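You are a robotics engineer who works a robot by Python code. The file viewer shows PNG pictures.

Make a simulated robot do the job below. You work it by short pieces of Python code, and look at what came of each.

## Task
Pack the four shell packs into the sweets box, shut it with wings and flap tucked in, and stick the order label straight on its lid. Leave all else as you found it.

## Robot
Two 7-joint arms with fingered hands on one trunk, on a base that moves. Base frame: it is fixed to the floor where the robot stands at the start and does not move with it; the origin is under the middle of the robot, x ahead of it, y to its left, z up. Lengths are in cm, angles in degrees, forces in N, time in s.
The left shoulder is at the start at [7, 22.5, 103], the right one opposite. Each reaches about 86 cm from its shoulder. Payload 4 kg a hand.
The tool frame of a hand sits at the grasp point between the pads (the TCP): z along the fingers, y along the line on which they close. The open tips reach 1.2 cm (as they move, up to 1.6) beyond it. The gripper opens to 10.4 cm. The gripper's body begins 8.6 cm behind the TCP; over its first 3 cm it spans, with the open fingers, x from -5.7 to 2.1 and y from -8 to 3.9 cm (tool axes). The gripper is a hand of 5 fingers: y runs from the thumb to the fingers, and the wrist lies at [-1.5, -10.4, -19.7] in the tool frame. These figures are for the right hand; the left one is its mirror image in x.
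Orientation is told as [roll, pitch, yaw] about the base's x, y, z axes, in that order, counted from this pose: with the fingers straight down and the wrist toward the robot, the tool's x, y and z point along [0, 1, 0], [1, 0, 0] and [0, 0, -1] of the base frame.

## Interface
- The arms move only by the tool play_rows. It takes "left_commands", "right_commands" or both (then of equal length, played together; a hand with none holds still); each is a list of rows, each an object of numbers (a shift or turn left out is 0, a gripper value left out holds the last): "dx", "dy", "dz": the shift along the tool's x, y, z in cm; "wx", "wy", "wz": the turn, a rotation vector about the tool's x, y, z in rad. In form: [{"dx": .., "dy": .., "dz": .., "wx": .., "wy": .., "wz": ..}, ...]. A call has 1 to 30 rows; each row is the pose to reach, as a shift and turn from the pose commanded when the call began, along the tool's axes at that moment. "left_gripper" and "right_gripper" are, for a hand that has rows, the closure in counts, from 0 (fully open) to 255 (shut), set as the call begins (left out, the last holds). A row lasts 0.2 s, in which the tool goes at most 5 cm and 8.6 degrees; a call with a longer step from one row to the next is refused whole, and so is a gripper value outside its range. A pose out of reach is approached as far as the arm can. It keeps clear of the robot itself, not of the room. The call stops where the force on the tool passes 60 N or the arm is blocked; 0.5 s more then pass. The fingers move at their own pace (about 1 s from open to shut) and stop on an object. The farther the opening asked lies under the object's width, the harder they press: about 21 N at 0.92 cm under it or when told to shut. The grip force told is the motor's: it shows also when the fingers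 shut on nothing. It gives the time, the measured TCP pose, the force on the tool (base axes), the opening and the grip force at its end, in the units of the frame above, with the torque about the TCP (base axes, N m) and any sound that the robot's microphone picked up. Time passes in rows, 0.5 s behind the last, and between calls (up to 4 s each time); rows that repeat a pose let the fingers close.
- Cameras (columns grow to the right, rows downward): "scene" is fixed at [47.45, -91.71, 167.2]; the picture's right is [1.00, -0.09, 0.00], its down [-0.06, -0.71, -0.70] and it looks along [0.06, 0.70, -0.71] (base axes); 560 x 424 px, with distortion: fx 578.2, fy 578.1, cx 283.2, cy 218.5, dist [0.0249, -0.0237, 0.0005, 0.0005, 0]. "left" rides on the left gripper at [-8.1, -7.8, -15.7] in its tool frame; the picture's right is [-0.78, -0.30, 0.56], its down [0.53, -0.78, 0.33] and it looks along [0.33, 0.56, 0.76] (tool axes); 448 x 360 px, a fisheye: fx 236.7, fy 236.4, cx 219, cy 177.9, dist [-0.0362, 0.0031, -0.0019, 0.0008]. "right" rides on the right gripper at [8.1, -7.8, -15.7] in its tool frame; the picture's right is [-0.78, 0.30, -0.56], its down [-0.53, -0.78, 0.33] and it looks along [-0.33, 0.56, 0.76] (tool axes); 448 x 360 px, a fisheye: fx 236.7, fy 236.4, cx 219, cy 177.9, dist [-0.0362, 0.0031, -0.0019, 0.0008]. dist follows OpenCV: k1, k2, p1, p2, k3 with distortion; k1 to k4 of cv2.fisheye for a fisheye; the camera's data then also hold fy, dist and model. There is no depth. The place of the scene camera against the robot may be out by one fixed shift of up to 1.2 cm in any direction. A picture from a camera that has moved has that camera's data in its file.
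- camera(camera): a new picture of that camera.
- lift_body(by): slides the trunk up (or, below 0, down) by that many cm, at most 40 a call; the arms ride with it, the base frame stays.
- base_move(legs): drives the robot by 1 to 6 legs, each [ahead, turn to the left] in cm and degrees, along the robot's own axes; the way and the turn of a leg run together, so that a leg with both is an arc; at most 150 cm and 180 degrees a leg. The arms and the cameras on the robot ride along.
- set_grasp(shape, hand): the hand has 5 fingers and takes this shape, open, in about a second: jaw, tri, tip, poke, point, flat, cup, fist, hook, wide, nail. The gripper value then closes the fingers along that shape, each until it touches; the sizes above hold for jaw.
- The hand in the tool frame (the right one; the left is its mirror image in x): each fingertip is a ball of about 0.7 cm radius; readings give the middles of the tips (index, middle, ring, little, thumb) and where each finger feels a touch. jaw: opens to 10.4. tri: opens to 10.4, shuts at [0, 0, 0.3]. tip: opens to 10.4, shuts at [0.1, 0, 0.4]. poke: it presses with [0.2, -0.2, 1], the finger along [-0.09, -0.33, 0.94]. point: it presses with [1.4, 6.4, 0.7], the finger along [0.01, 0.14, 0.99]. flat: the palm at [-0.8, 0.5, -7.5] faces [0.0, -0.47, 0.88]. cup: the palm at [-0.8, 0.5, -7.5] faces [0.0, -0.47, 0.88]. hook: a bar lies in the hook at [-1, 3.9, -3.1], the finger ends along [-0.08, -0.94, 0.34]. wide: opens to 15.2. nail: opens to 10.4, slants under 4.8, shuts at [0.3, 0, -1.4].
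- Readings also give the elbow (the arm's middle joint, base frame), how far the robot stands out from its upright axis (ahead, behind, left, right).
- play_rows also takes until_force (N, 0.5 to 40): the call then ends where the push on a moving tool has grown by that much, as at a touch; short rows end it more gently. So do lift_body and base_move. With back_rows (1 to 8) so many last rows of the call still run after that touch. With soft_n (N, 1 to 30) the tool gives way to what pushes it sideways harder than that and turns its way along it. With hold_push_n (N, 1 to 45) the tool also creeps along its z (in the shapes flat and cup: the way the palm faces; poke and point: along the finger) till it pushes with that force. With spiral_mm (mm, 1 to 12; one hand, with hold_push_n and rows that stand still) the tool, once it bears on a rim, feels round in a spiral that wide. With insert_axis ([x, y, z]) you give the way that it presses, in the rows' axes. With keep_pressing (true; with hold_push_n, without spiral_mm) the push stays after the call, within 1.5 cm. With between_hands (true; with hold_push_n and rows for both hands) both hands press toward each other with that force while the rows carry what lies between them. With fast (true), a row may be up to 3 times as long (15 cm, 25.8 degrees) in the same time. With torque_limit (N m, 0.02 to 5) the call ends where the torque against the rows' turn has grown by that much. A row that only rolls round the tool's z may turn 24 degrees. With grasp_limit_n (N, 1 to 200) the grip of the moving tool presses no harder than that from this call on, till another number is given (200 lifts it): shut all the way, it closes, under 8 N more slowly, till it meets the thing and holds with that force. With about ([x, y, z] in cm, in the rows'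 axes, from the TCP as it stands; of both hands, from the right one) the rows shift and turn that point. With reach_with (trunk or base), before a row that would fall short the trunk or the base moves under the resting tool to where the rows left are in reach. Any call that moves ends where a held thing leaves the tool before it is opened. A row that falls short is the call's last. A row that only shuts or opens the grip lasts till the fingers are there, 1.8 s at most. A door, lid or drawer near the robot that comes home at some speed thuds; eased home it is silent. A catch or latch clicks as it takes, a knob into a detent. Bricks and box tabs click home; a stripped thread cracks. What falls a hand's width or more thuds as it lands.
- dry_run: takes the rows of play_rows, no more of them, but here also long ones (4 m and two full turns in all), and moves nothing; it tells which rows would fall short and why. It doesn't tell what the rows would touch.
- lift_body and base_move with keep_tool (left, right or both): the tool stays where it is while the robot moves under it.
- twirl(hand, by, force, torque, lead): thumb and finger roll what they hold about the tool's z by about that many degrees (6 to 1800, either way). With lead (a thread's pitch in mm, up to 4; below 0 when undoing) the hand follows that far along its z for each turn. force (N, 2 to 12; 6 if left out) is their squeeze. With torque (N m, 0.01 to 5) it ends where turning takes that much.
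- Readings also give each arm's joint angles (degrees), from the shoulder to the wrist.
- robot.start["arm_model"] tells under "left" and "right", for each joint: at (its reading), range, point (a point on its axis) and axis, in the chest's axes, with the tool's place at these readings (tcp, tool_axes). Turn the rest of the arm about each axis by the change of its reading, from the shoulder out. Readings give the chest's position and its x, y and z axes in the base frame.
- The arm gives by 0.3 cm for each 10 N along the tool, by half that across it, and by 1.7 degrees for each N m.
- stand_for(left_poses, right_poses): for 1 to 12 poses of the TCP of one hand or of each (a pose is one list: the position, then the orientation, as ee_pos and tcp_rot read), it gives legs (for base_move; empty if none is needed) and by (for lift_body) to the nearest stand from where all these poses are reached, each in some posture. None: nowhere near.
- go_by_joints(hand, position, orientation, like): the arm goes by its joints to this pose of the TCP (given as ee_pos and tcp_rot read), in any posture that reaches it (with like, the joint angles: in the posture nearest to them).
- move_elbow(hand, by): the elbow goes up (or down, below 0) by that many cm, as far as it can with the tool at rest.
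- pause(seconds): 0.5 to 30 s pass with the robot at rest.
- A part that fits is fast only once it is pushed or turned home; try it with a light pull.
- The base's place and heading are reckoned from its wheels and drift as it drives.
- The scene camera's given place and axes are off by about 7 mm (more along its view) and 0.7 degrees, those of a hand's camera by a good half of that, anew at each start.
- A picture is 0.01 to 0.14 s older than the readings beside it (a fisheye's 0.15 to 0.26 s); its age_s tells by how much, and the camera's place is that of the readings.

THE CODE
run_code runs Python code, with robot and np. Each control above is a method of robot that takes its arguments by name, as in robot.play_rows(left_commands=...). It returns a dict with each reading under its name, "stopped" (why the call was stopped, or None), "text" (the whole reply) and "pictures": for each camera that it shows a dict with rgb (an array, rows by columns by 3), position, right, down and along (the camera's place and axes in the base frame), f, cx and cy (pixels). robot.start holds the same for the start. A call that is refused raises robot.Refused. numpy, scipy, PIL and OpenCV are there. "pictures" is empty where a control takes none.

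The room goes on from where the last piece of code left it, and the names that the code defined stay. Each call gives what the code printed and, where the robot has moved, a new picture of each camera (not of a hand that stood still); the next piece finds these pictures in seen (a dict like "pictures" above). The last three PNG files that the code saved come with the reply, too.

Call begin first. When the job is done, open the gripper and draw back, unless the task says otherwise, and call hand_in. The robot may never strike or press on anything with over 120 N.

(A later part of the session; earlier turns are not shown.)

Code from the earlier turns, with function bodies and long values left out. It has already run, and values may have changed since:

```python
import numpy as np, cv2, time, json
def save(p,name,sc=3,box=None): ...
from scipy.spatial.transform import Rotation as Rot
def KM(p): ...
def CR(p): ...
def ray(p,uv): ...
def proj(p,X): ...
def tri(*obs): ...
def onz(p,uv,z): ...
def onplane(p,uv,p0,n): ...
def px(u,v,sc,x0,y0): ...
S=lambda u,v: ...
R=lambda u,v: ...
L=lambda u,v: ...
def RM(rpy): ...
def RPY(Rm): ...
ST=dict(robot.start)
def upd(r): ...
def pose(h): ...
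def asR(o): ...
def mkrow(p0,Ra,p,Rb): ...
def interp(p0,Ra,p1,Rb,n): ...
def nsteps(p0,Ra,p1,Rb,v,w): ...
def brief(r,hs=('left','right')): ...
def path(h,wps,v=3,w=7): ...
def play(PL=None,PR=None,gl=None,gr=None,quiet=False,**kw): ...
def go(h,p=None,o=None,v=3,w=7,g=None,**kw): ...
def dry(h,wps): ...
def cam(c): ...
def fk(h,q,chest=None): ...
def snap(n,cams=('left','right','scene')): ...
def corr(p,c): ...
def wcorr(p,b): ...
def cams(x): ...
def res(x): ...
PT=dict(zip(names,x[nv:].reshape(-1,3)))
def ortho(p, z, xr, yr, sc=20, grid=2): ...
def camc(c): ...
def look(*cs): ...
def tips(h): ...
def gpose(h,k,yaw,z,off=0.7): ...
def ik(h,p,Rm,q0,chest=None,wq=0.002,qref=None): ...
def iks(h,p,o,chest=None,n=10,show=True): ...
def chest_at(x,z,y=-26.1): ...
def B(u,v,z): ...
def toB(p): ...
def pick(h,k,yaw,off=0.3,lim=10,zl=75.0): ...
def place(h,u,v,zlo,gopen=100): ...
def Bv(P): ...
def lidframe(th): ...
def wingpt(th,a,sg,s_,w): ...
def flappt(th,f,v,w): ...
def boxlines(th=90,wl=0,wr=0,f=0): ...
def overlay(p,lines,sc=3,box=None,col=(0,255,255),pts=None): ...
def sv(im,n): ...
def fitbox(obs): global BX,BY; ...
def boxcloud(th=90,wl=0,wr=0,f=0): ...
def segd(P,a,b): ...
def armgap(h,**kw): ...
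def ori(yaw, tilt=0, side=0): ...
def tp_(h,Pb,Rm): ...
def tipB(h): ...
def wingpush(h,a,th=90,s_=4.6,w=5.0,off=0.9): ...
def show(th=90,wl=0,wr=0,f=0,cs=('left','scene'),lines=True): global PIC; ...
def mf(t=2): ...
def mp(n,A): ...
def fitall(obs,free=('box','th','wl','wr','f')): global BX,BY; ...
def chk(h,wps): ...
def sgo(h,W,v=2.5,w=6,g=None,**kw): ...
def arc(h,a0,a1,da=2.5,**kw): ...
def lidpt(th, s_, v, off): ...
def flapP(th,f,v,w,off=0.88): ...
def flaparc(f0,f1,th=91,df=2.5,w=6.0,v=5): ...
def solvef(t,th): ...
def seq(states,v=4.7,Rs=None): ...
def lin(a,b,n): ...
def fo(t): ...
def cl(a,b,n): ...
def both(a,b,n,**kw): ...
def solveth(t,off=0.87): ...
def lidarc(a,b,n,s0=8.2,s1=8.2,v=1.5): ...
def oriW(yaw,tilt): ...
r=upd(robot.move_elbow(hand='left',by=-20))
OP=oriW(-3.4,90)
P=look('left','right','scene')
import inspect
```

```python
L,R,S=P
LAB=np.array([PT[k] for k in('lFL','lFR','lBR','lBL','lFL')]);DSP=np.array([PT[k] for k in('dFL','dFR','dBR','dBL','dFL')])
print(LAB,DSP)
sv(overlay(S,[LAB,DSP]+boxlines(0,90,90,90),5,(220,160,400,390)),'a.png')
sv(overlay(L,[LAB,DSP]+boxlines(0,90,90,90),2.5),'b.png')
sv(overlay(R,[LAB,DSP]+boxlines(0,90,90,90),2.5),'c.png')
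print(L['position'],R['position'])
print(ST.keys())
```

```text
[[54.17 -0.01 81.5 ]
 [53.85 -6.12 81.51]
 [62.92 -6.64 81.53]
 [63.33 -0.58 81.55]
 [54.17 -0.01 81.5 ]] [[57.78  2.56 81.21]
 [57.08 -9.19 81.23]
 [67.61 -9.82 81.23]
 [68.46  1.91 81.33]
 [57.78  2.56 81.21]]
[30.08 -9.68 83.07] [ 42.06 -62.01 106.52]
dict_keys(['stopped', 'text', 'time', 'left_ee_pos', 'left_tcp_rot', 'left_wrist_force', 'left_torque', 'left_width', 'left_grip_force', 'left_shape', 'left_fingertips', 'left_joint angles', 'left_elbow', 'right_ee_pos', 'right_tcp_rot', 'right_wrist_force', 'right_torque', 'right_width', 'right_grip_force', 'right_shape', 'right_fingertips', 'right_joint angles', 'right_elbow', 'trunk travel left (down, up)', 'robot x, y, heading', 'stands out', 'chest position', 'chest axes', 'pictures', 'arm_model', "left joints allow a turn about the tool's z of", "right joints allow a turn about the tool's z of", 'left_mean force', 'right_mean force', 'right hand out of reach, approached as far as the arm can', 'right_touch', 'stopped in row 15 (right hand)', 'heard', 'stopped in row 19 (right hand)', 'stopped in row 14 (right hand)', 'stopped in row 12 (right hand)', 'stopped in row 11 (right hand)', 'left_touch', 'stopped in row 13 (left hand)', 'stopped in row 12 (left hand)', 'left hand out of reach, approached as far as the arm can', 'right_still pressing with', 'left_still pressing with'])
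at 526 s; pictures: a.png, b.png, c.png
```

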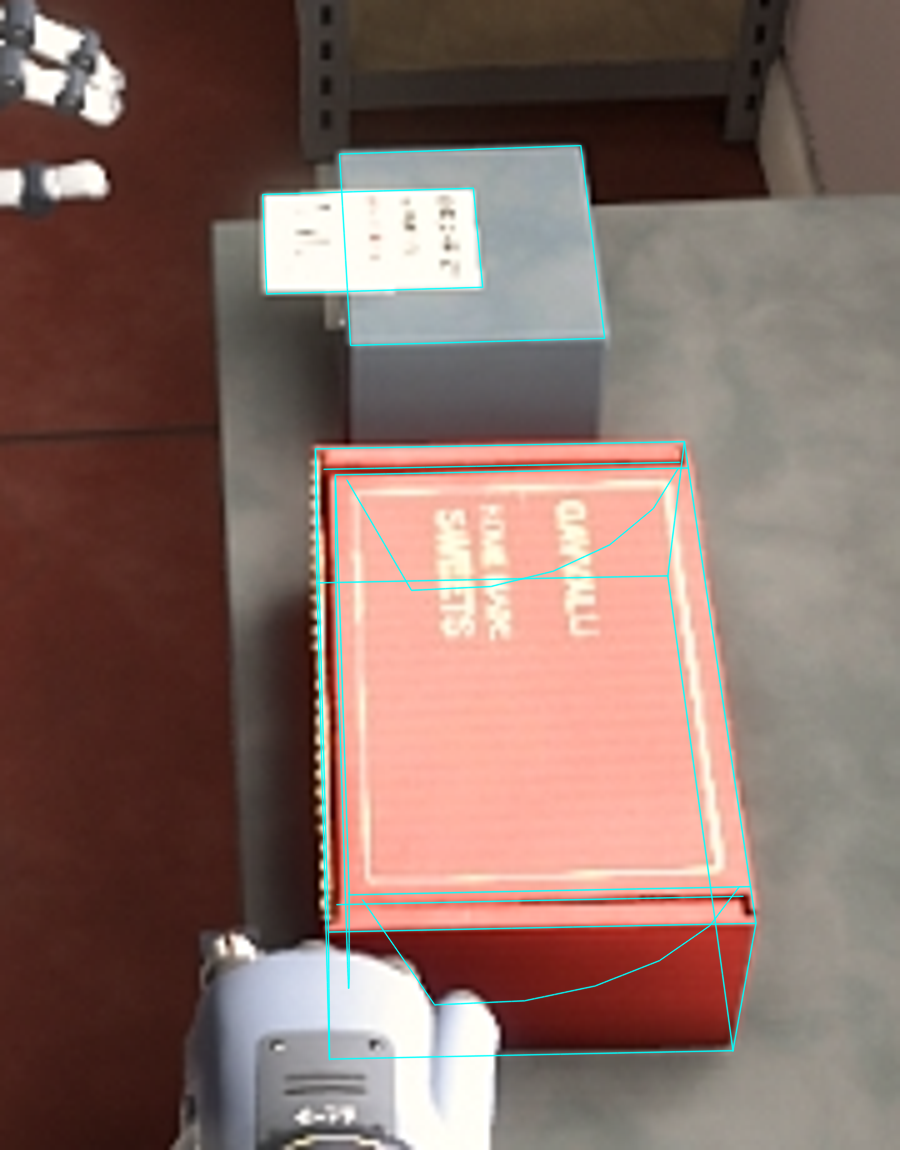

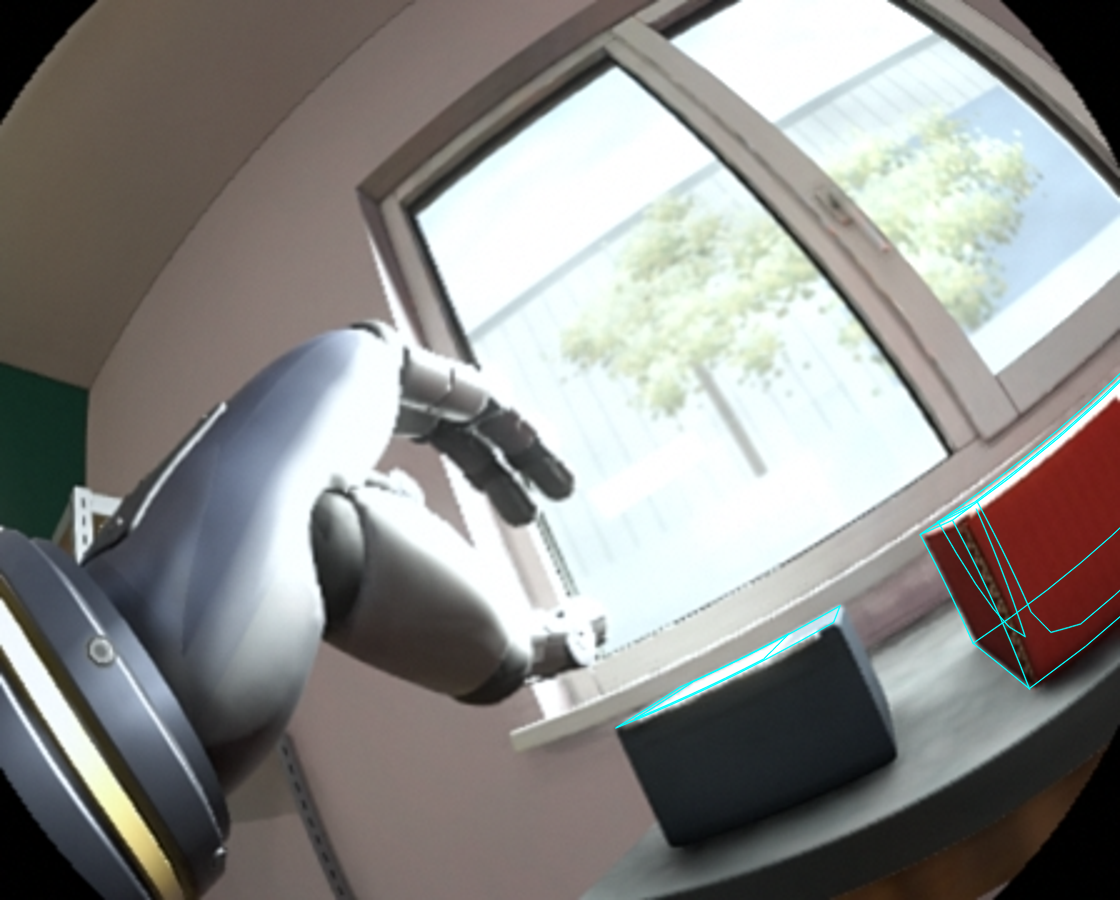

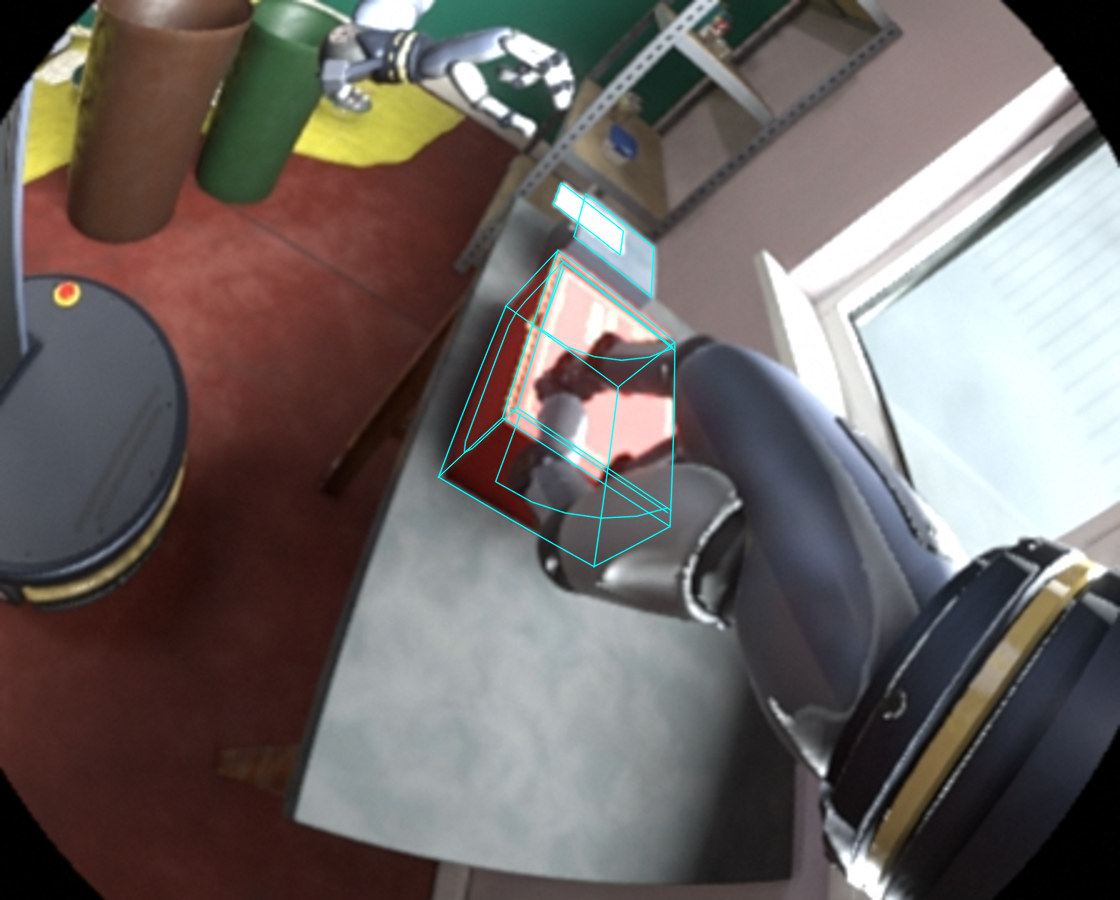

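```python
print('bin',onz(S,(105,235),0), onz(S,(50,310),0))
r=upd(robot.move_elbow(hand='left',by=-12));brief(r,['left'])
print(ST['left_fingertips'])
```

```text
bin [-8.41 72.11  0.  ] [-23.23  37.12   0.  ]
t 528.4 stopped: None
  left [46.82, -2.95, 87.98] [0.3, -79.9, -3.8] F [1.0, -0.8, -0.1] w 3.16 g 0.0 J [-26.6, 39.6, -21.2, 121.0, 60.1, 47.6, -42.8] elb [0.09, 16.19, 88.62]
[[-0.84, 2.31, 0.39], [0.88, 2.32, 0.31], [2.5, -0.67, -5.53], [3.62, -0.86, -6.22], [0.0, -2.37, 0.32]]
at 528 s; pictures: scene
```

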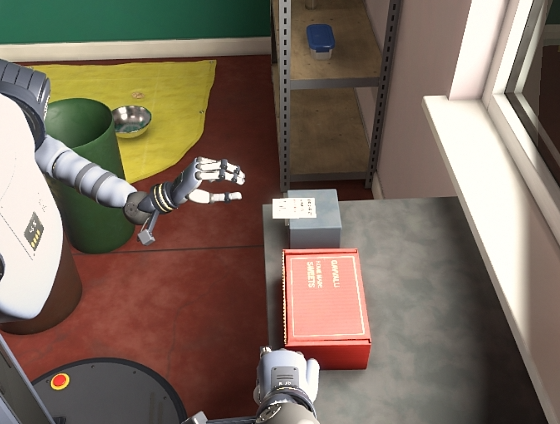

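```python
OP=oriW(-3.4,90)
print(OP.round(3))
LD=np.array([np.cos(np.radians(-3.4)),np.sin(np.radians(-3.4)),0]);LF=np.array([54.01,-3.07,81.53])
r=sgo('left',[(LF-LD*7+[0,0,2],OP),(LF-LD*3.5,OP)],v=2,w=5)
L,R,S=look('left','right','scene')
T=tips('left');print(T)
sv(overlay(S,[LAB,DSP],6,(200,150,350,270),pts=T[[0,1,4]]),'a.png')
sv(overlay(L,[LAB,DSP],5,(170,140,370,320),pts=T[[0,1,4]]),'b.png')
sv(overlay(R,[LAB,DSP],6,(150,10,300,140),pts=T[[0,1,4]]),'c.png')
```

```text
[[ 0.06  0.    1.  ]
 [ 1.   -0.   -0.06]
 [ 0.    1.   -0.  ]]
t 530.0 stopped: None
  left [50.84, -3.07, 81.66] [-144.8, -89.6, 141.3] F [-1.0, 0.0, 0.2] w 3.16 g 0.0 J [-11.7, 32.6, -30.4, 94.5, 45.1, 64.2, -26.6] elb [6.91, 12.75, 84.67]
    left joints allow a turn about the tool's z of : [280.0, -160.0]
[[51.12 -3.92 84.  ]
 [51.15 -2.2  84.01]
 [45.43 -0.24 80.99]
 [44.81  0.92 80.79]
 [51.12 -3.1  79.32]]
at 531 s; pictures: scene, left, a.png, b.png, c.png
```

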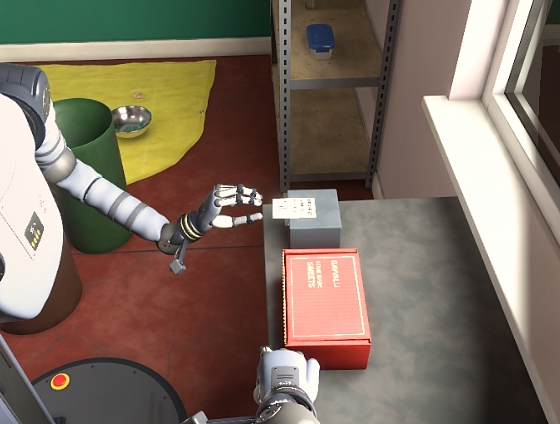

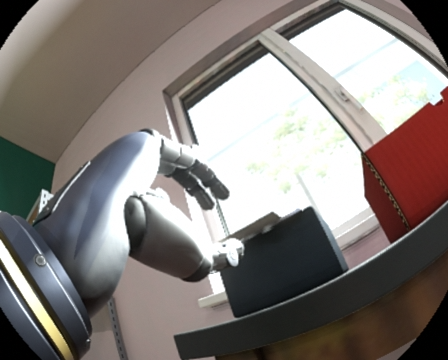

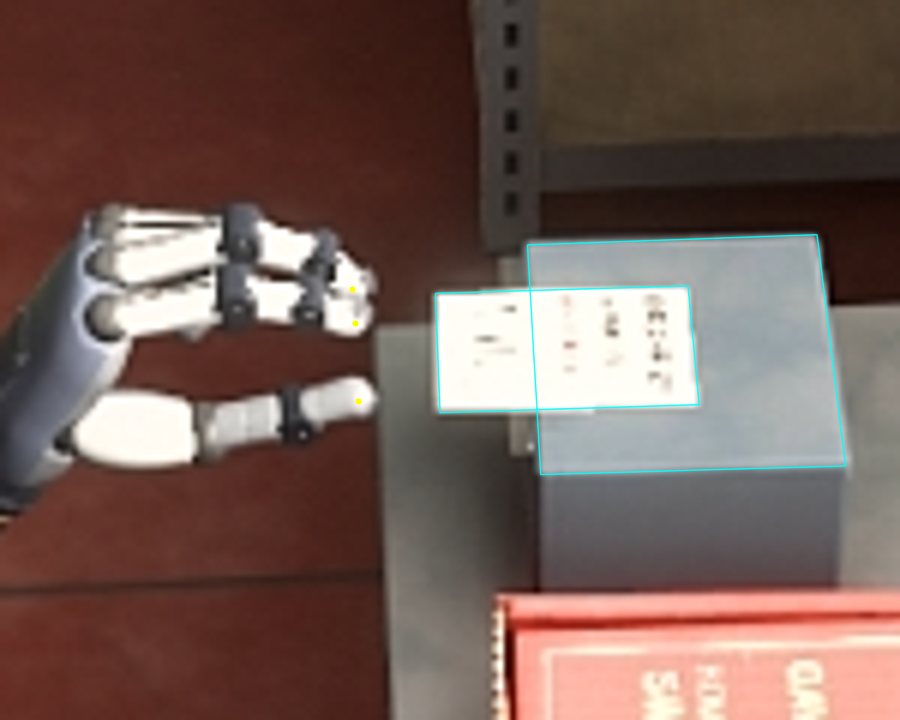

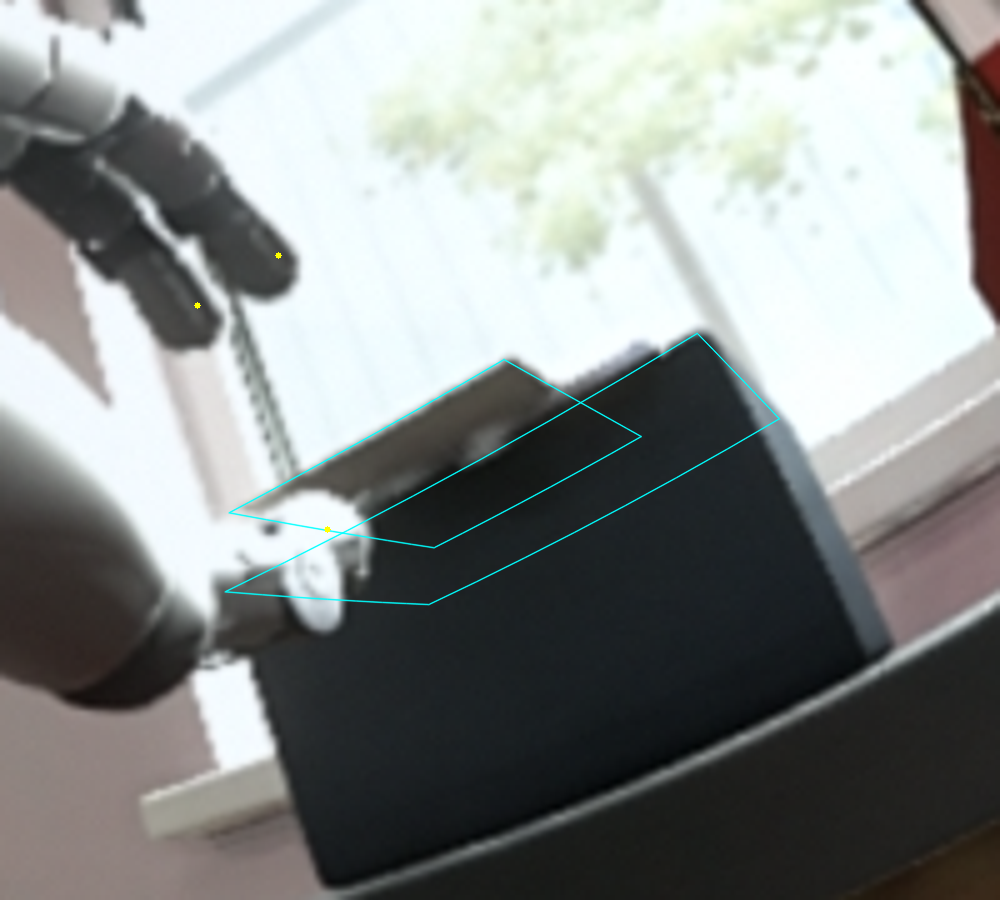

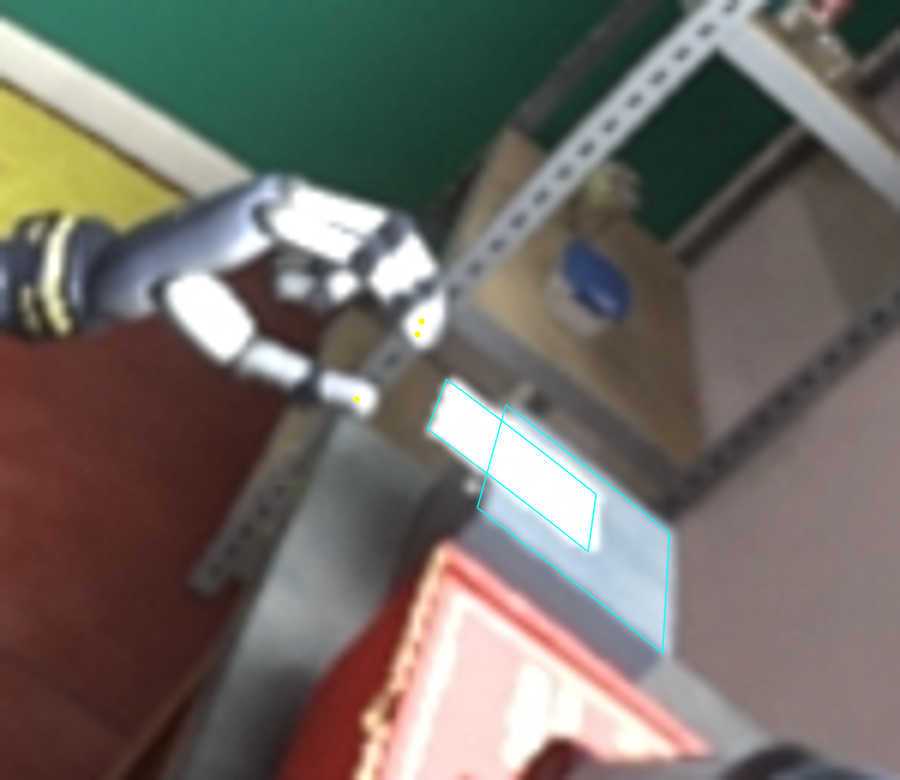

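```python
r=sgo('left',[(LF+LD*0.75,OP)],v=0.8,w=5,until_force=4)
r=go('left',LF+LD*0.75,OP)
L,R,S=look('left','right','scene')
T=tips('left');print(T)
sv(overlay(S,[LAB,DSP],6,(200,150,350,270),pts=T[[0,1,4]]),'a.png')
sv(overlay(L,[LAB,DSP],5,(150,120,350,300),pts=T[[0,1,4]]),'b.png')
sv(overlay(R,[LAB,DSP],6,(150,10,300,140),pts=T[[0,1,4]]),'c.png')
```

```text
t 532.5 stopped: None
  left [54.71, -3.05, 81.34] [111.4, -89.5, -114.9] F [-0.5, 0.5, -0.6] w 3.16 g 0.0 J [-5.4, 30.4, -30.8, 89.1, 44.8, 61.7, -24.8] elb [9.42, 11.76, 83.39]
    left joints allow a turn about the tool's z of : [290.0, -160.0]
t 533.1 stopped: None
  left [54.69, -3.05, 81.57] [-16.6, -89.6, 13.1] F [0.1, -0.6, 0.9] w 3.16 g 0.0 J [-5.9, 30.5, -30.4, 90.2, 45.6, 60.7, -25.2] elb [9.16, 11.47, 83.55]
    left joints allow a turn about the tool's z of : [290.0, -160.0]
[[55.04 -3.91 83.88]
 [55.07 -2.19 83.89]
 [49.32 -0.22 80.93]
 [48.7   0.94 80.74]
 [54.99 -3.07 79.2 ]]
at 534 s; pictures: scene, left, a.png, b.png, c.png
```

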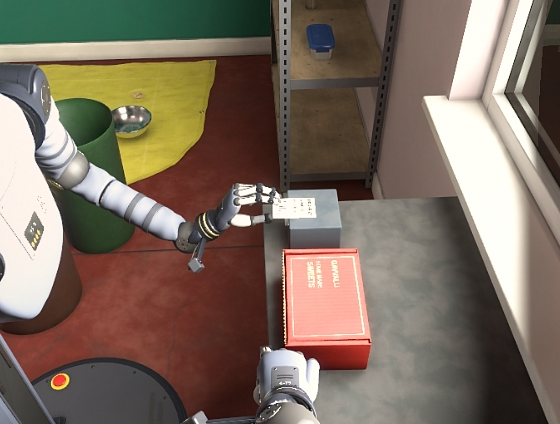

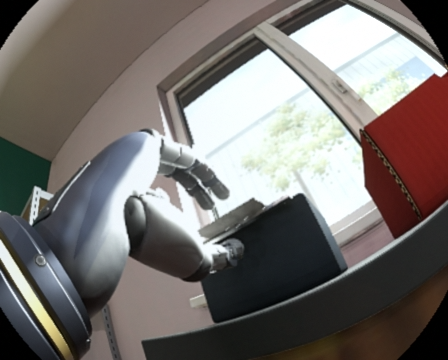

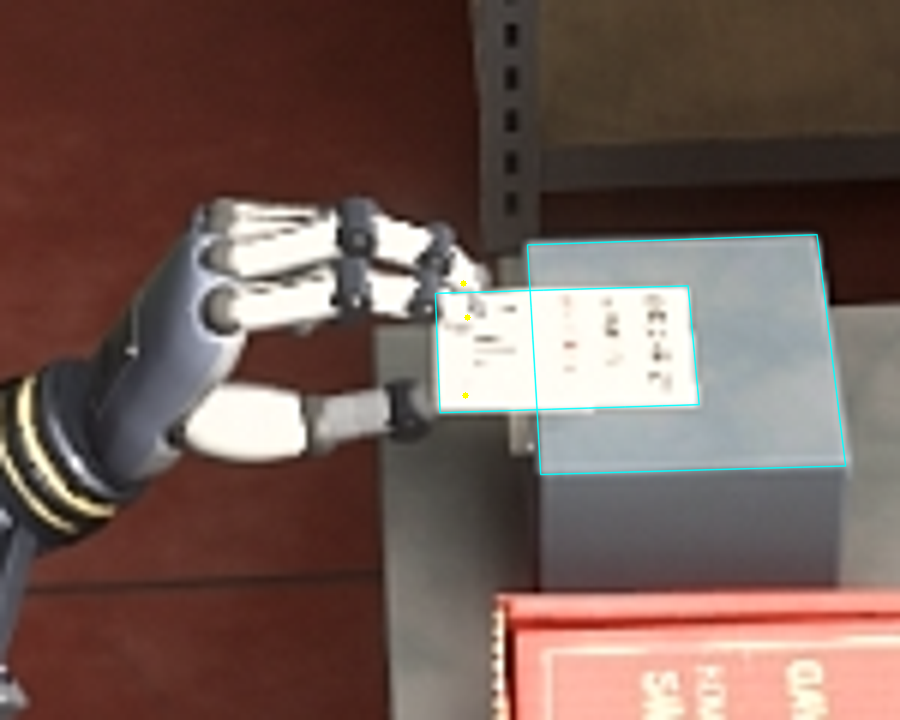

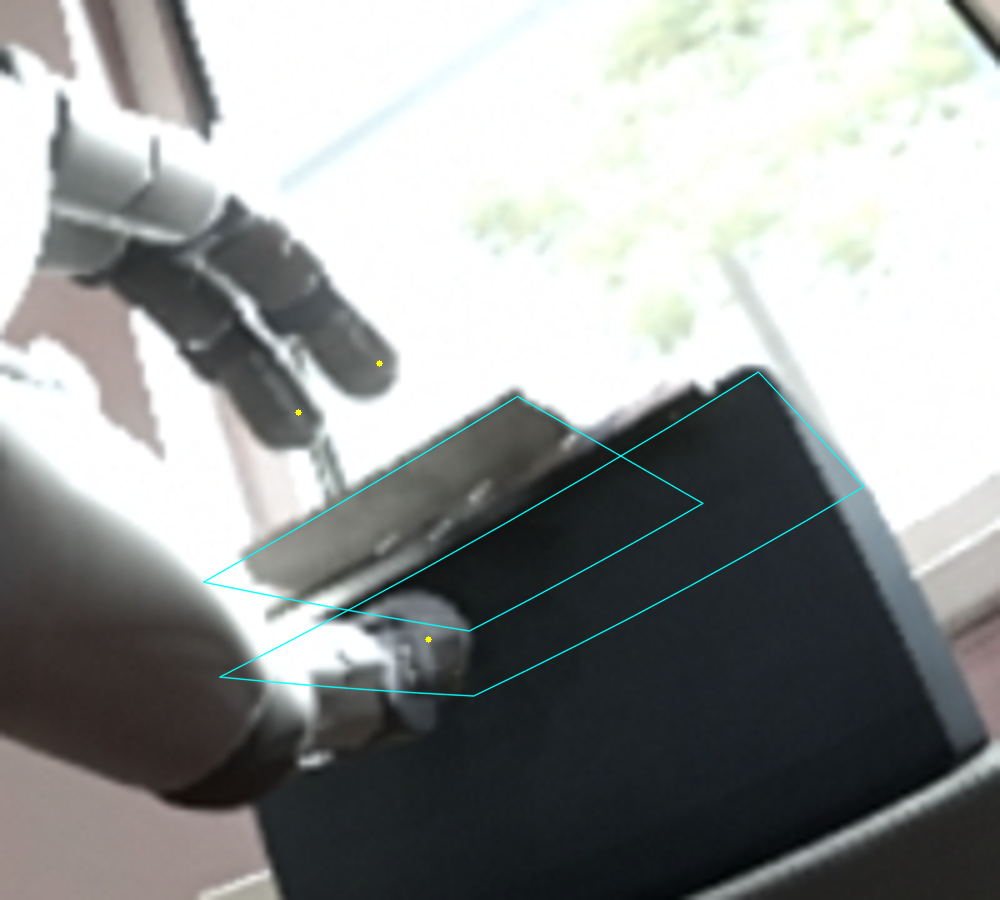

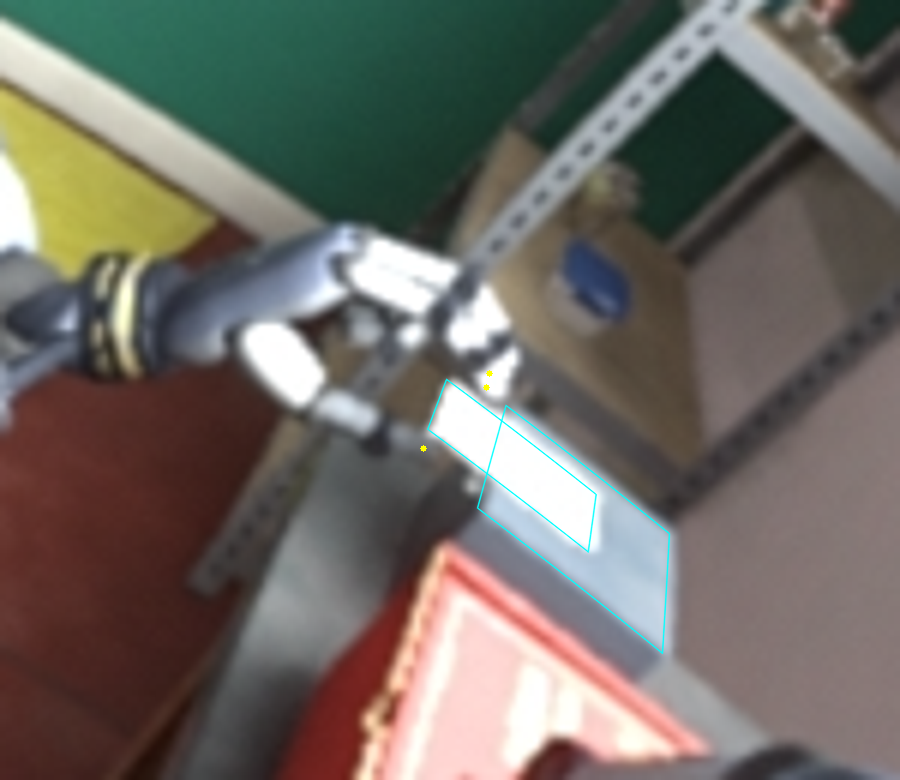

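```python
hold=[{'dx':0}]*5
r=upd(robot.play_rows(left_commands=[{'dy':0.05}]*4,left_gripper=225,grasp_limit_n=10));brief(r,['left']);print(tips('left'))
r=upd(robot.play_rows(left_commands=[{'dx':0}]*6,left_gripper=255,grasp_limit_n=10));brief(r,['left'])
mf(1)
L,R,S=look('left','right','scene')
T=tips('left');print(T)
sv(overlay(S,[LAB,DSP],6,(200,150,350,270),pts=T[[0,1,4]]),'a.png')
sv(overlay(L,[LAB],5,(150,120,350,300),pts=T[[0,1,4]]),'b.png')
sv(overlay(R,[LAB],6,(150,10,300,140),pts=T[[0,1,4]]),'c.png')
```

```text
t 535.0 stopped: None
  left [54.77, -3.02, 81.59] [-17.8, -89.6, 14.3] F [0.6, 0.0, -0.7] w 1.27 g 0.1 J [-5.9, 30.5, -30.4, 90.3, 45.6, 60.6, -25.3] elb [8.98, 11.9, 83.71]
    left_mean force : [0.01, 0.12, -0.04]
    right_mean force : [0.19, -0.17, -0.18]
    left joints allow a turn about the tool's z of : [290.0, -160.0]
[[55.09 -3.95 82.98]
 [55.18 -2.15 82.91]
 [49.4  -0.19 80.95]
 [48.76  0.98 80.73]
 [55.04 -3.06 80.13]]
t 536.8 stopped: None
  left [54.77, -3.02, 81.6] [-20.4, -89.6, 16.8] F [0.0, -1.0, 0.3] w 0.0 g 10.3 J [-5.9, 30.5, -30.4, 90.3, 45.6, 60.6, -25.3] elb [8.98, 11.9, 83.71]
    left_mean force : [0.18, -0.08, 0.19]
    left_touch : [[-0.76, 0.09, 0.29], [1.12, 0.11, 0.39], None, None, [-0.02, 0.12, 0.27]]
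    right_mean force : [-0.06, -0.04, 0.08]
    left joints allow a turn about the tool's z of : [290.0, -160.0]
meanF L [-0.15, -0.06, 0.11] R [0.2, 0.16, 0.04] touch [[-0.8, 0.15, 0.33], [0.99, 0.11, 0.32], None, None, [0.0, 0.08, 0.37]] None
[[55.12 -3.94 82.2 ]
 [55.15 -2.05 82.27]
 [48.24 -0.07 81.14]
 [47.99  1.03 81.08]
 [55.09 -3.06 81.04]]
at 538 s; pictures: scene, left, a.png, b.png, c.png
```

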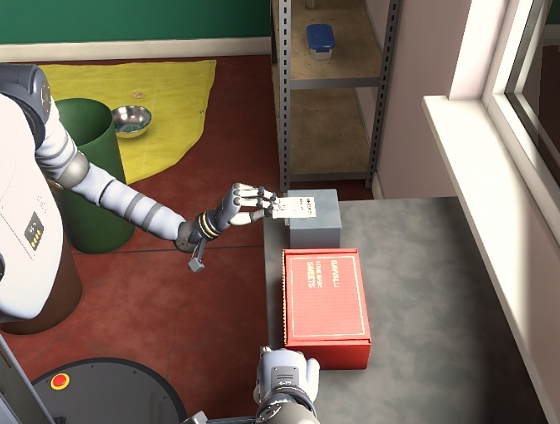

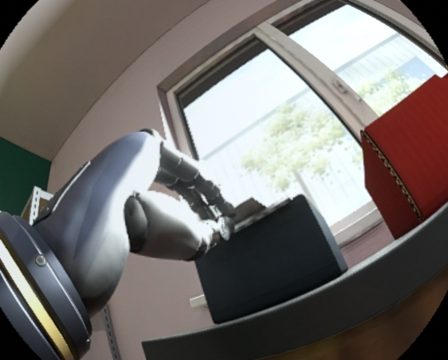

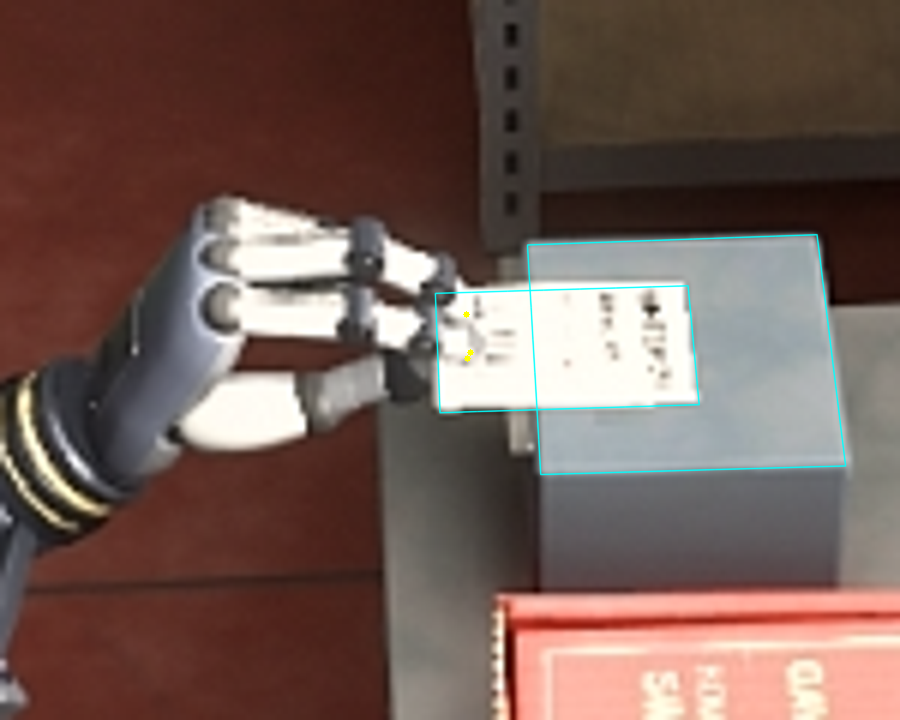

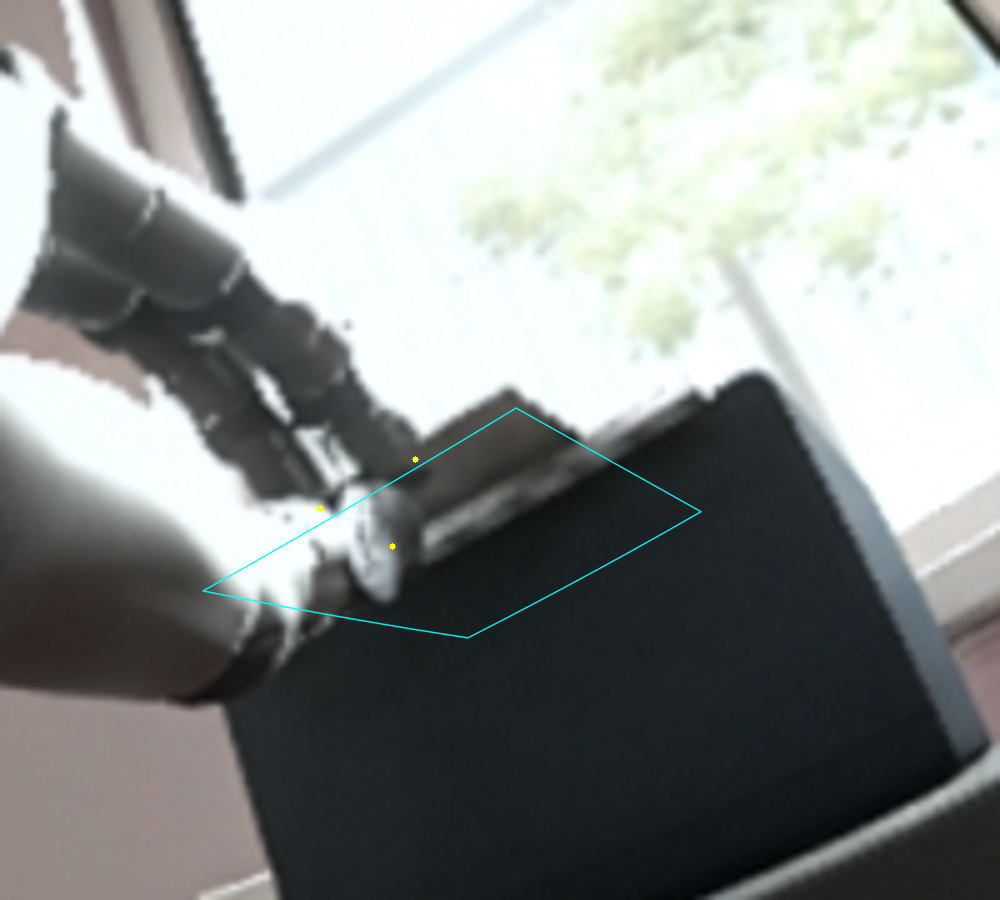

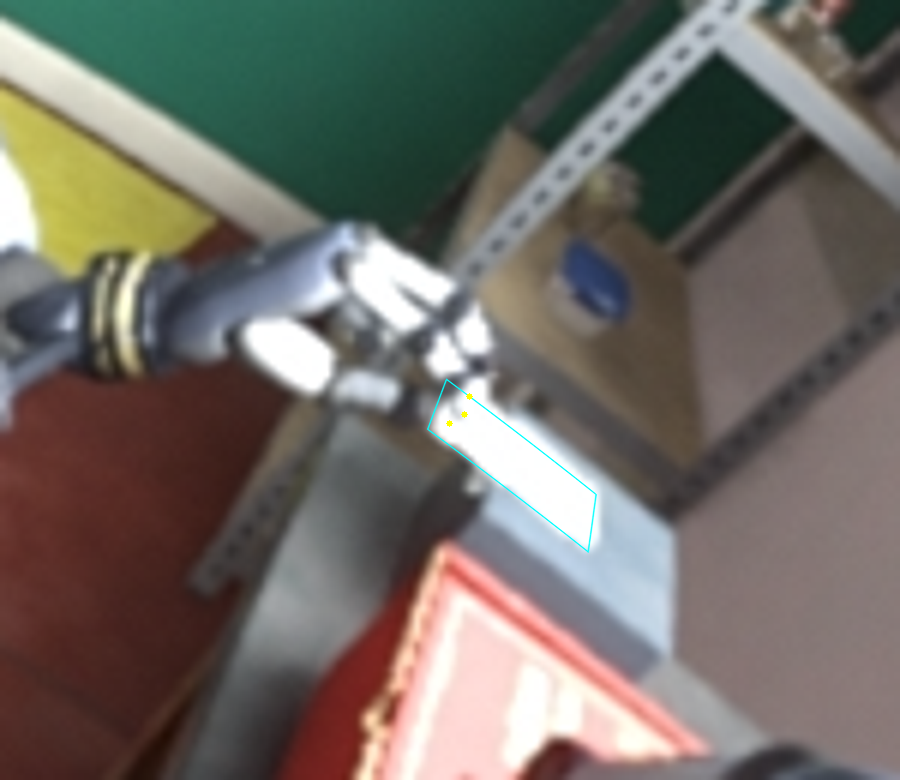

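```python
p0,R0=pose('left');PIN=(p0.copy(),R0.copy())
r=go('left',p0+[0,0,1.2]-LD*1.0,OP,v=0.25,until_force=4)
mf(1)
L,R,S=look('left','right','scene')
T=tips('left');print(T)
sv(overlay(S,[DSP],6,(200,150,350,270),pts=T[[0,1,4]]),'a.png')
sv(overlay(L,[DSP],5,(150,120,350,300),pts=T[[0,1,4]]),'b.png')
sv(overlay(R,[DSP],6,(150,10,300,140),pts=T[[0,1,4]]),'c.png')
```

```text
t 541.8 stopped: stopped in row 11 (left hand): the force on the tool changed by as much as was asked; the commanded pose now lies on the row's line, as far along as the tool got
  left [55.46, -3.07, 82.21] [-0.8, -29.9, -0.2] F [-0.1, 0.3, -1.1] w 0.0 g 9.6 J [-6.0, 13.8, -2.7, 127.6, 3.8, -53.9, 11.7] elb [9.29, 3.67, 80.67]
    left joints allow a turn about the tool's z of : [290.0, -20.0]
    stopped in row 11 (left hand) : the force on the tool changed by as much as was asked; the commanded pose now lies on the row's line, as far along as the tool got
meanF L [-0.29, -0.3, 0.05] R [0.02, 0.13, -0.08] touch None None
[[55.4  -3.9  82.79]
 [55.49 -2.23 82.79]
 [50.04 -0.1  78.54]
 [49.86  0.99 78.35]
 [55.72 -3.1  82.16]]
at 543 s; pictures: scene, left, a.png, b.png, c.png
```

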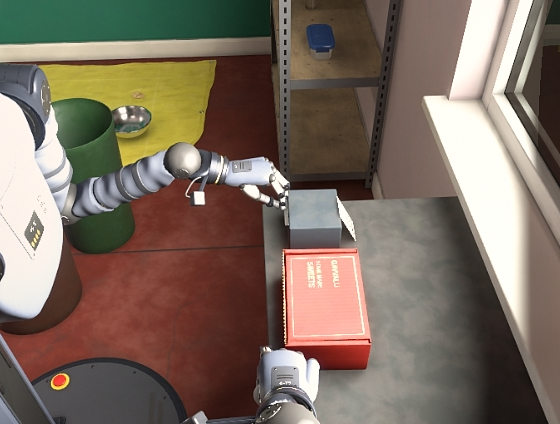

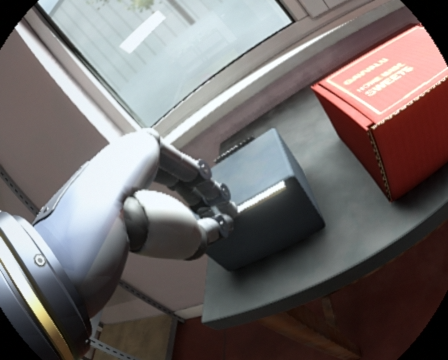

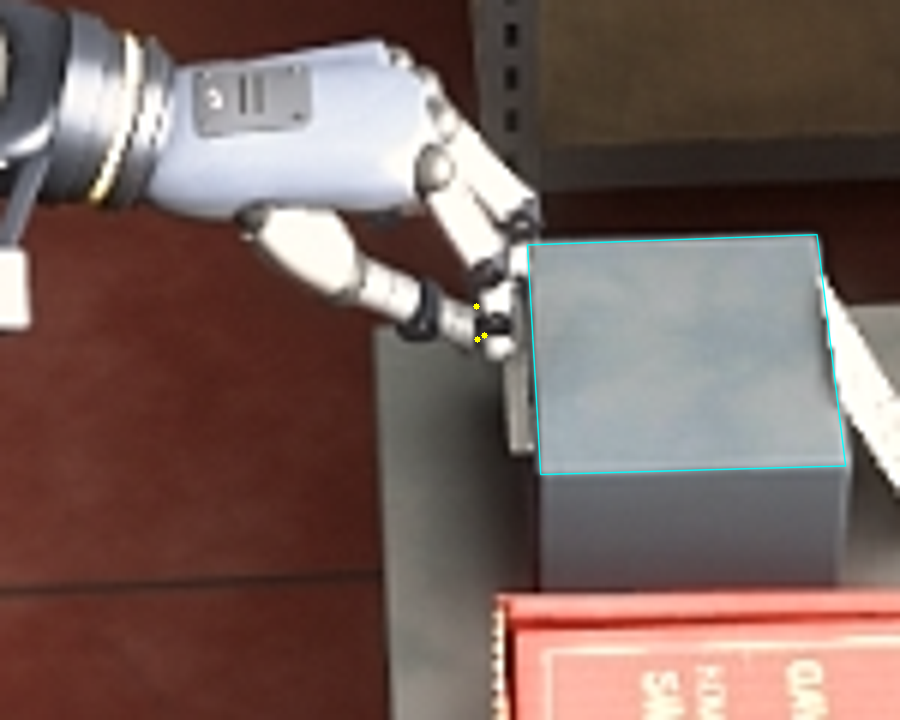

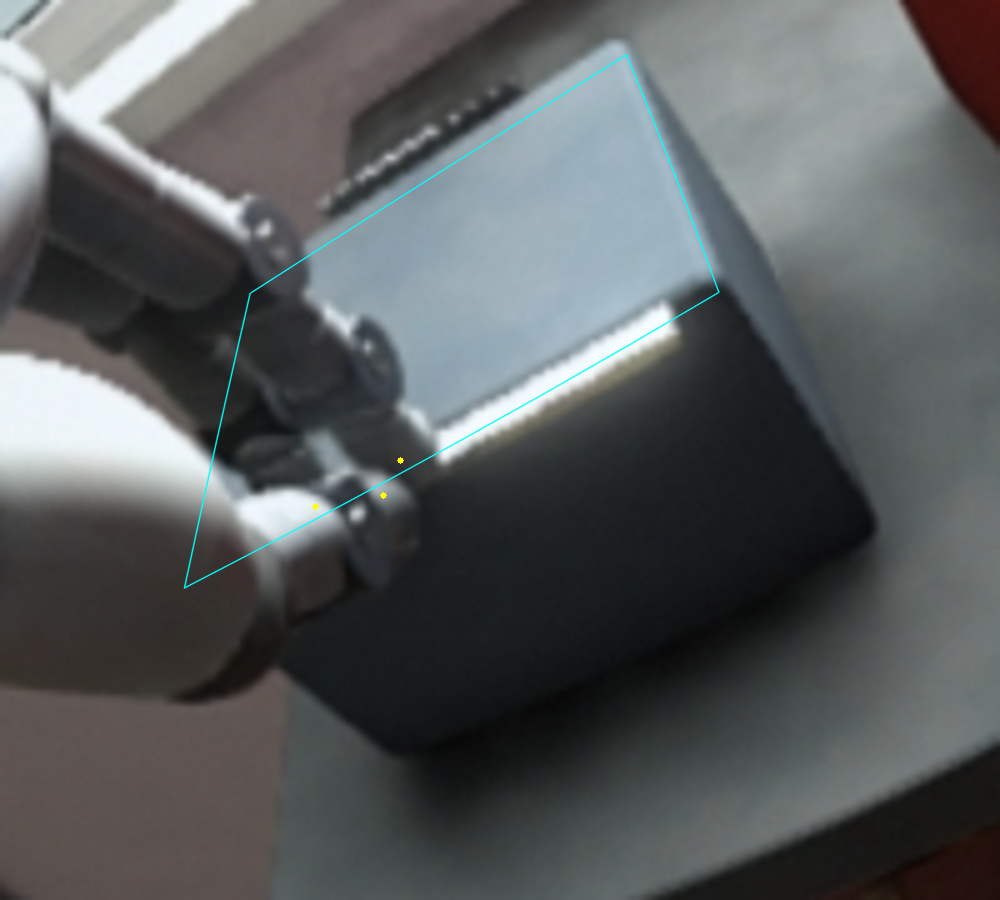

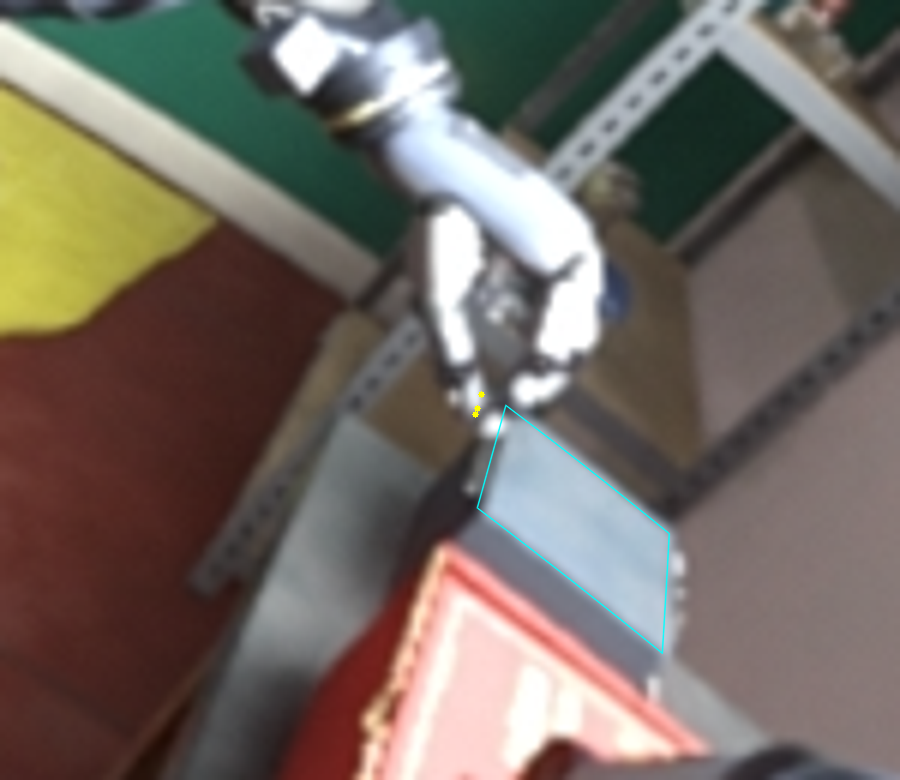

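```python
print(R0)
print(ST['text'])
save(S,'a.png',8,(270,170,380,260))
```

```text
[[ 0.06  0.01  1.  ]
 [ 1.    0.   -0.06]
 [-0.    1.   -0.01]]
time: 543.3
left_ee_pos: [55.44, -3.07, 82.22]
left_tcp_rot: [-0.8, -29.9, -0.2]
left_wrist_force: [0.3, -0.7, -0.2]
left_mean force: [-0.16, 0.03, -0.64]
left_torque: [-0.01, -0.02, 0.0]
left_width: 0.0
left_grip_force: 9.9
left_shape: tri
left_fingertips: [[-0.82, 0.5, 0.3], [0.85, 0.49, 0.27], [2.55, -0.49, -6.69], [3.63, -0.55, -7.01], [-0.01, -0.19, 0.22]]
left_joint angles: [-6.1, 13.8, -2.6, 127.7, 3.9, -53.8, 11.7]
left_elbow: [9.11, 3.46, 80.45]
right_ee_pos: [50.77, -52.25, 92.12]
right_tcp_rot: [0.4, -10.1, 84.5]
right_wrist_force: [0.1, -0.3, 0.3]
right_mean force: [0.21, 0.2, -0.26]
right_torque: [0.0, -0.01, 0.01]
right_width: 0.0
right_grip_force: 0.0
right_shape: point
right_fingertips: [[1.39, 6.32, -0.02], [-1.06, -0.71, -5.79], [-2.46, -1.0, -6.18], [-3.69, -1.01, -6.6], [1.8, 3.08, -2.82]]
right_joint angles: [40.3, 63.2, -30.7, 102.5, 111.7, -79.6, -55.6]
right_elbow: [23.45, -78.01, 101.49]
trunk travel left (down, up): [-62.0, 32.0]
robot x, y, heading: [4.09, -26.52, 0.9]
stands out: [54.7, 27.0, 36.3, 59.2]
chest position: [4.05, -26.67, 112.58]
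chest axes: [[0.9999, 0.0166, -0.0001], [-0.0166, 0.9999, 0.0001], [0.0001, -0.0001, 1.0]]
at 543 s; pictures: a.png
```

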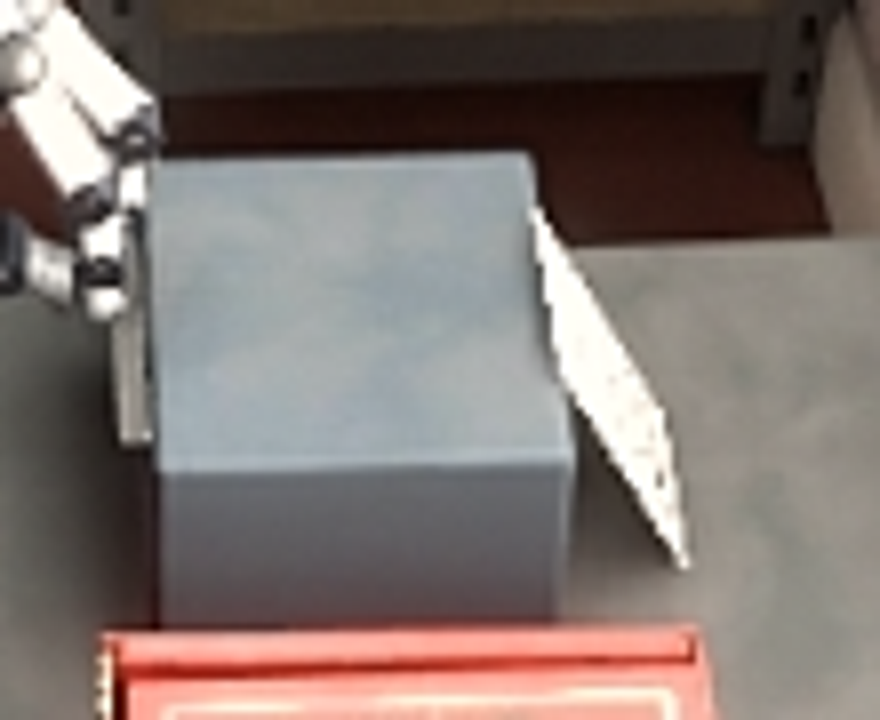

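```python
_RREF=np.array([[0,1,0],[1,0,0],[0,0,-1.]]).T
R0=_RREF.copy()
def RM(rpy): return Rot.from_euler('xyz',rpy,degrees=True).as_matrix()@_RREF
def RPY(Rm): return Rot.from_matrix(Rm@_RREF.T).as_euler('xyz',degrees=True)
print(RM([0,0,0]));print(pose('left'));print(tips('left'))
print(np.abs(oriW(-3.4,90)-OP).max())
pa,Ra=pose('left')
r=sgo('left',[(pa+[-2,0,2],Ra),(pa+[-2,0,8],Ra)],v=1.5)
L,R,S=look('left','right','scene')
sv(overlay(S,[DSP],8,(270,170,380,260)),'a.png')
sv(overlay(L,[DSP],2.5),'b.png')
```

```text
[[ 0.  1.  0.]
 [ 1.  0.  0.]
 [ 0.  0. -1.]]
(array([55.44, -3.07, 82.22]), array([[ 0.01,  0.87,  0.5 ],
       [ 1.  , -0.  , -0.02],
       [-0.01,  0.5 , -0.87]]))
[[56.01 -3.9  82.22]
 [56.01 -2.23 82.22]
 [51.71 -0.41 87.74]
 [51.51  0.67 87.98]
 [55.38 -3.08 81.93]]
0.0
t 544.9 stopped: None
  left [53.43, -3.11, 90.37] [-0.8, -29.9, -0.2] F [0.3, 0.4, 0.3] w 0.0 g 9.7 J [0.7, 15.7, -1.2, 139.3, 7.2, -71.9, 12.7] elb [12.77, 4.75, 80.73]
    left joints allow a turn about the tool's z of : [290.0, -30.0]
at 545 s; pictures: scene, left, a.png, b.png
```

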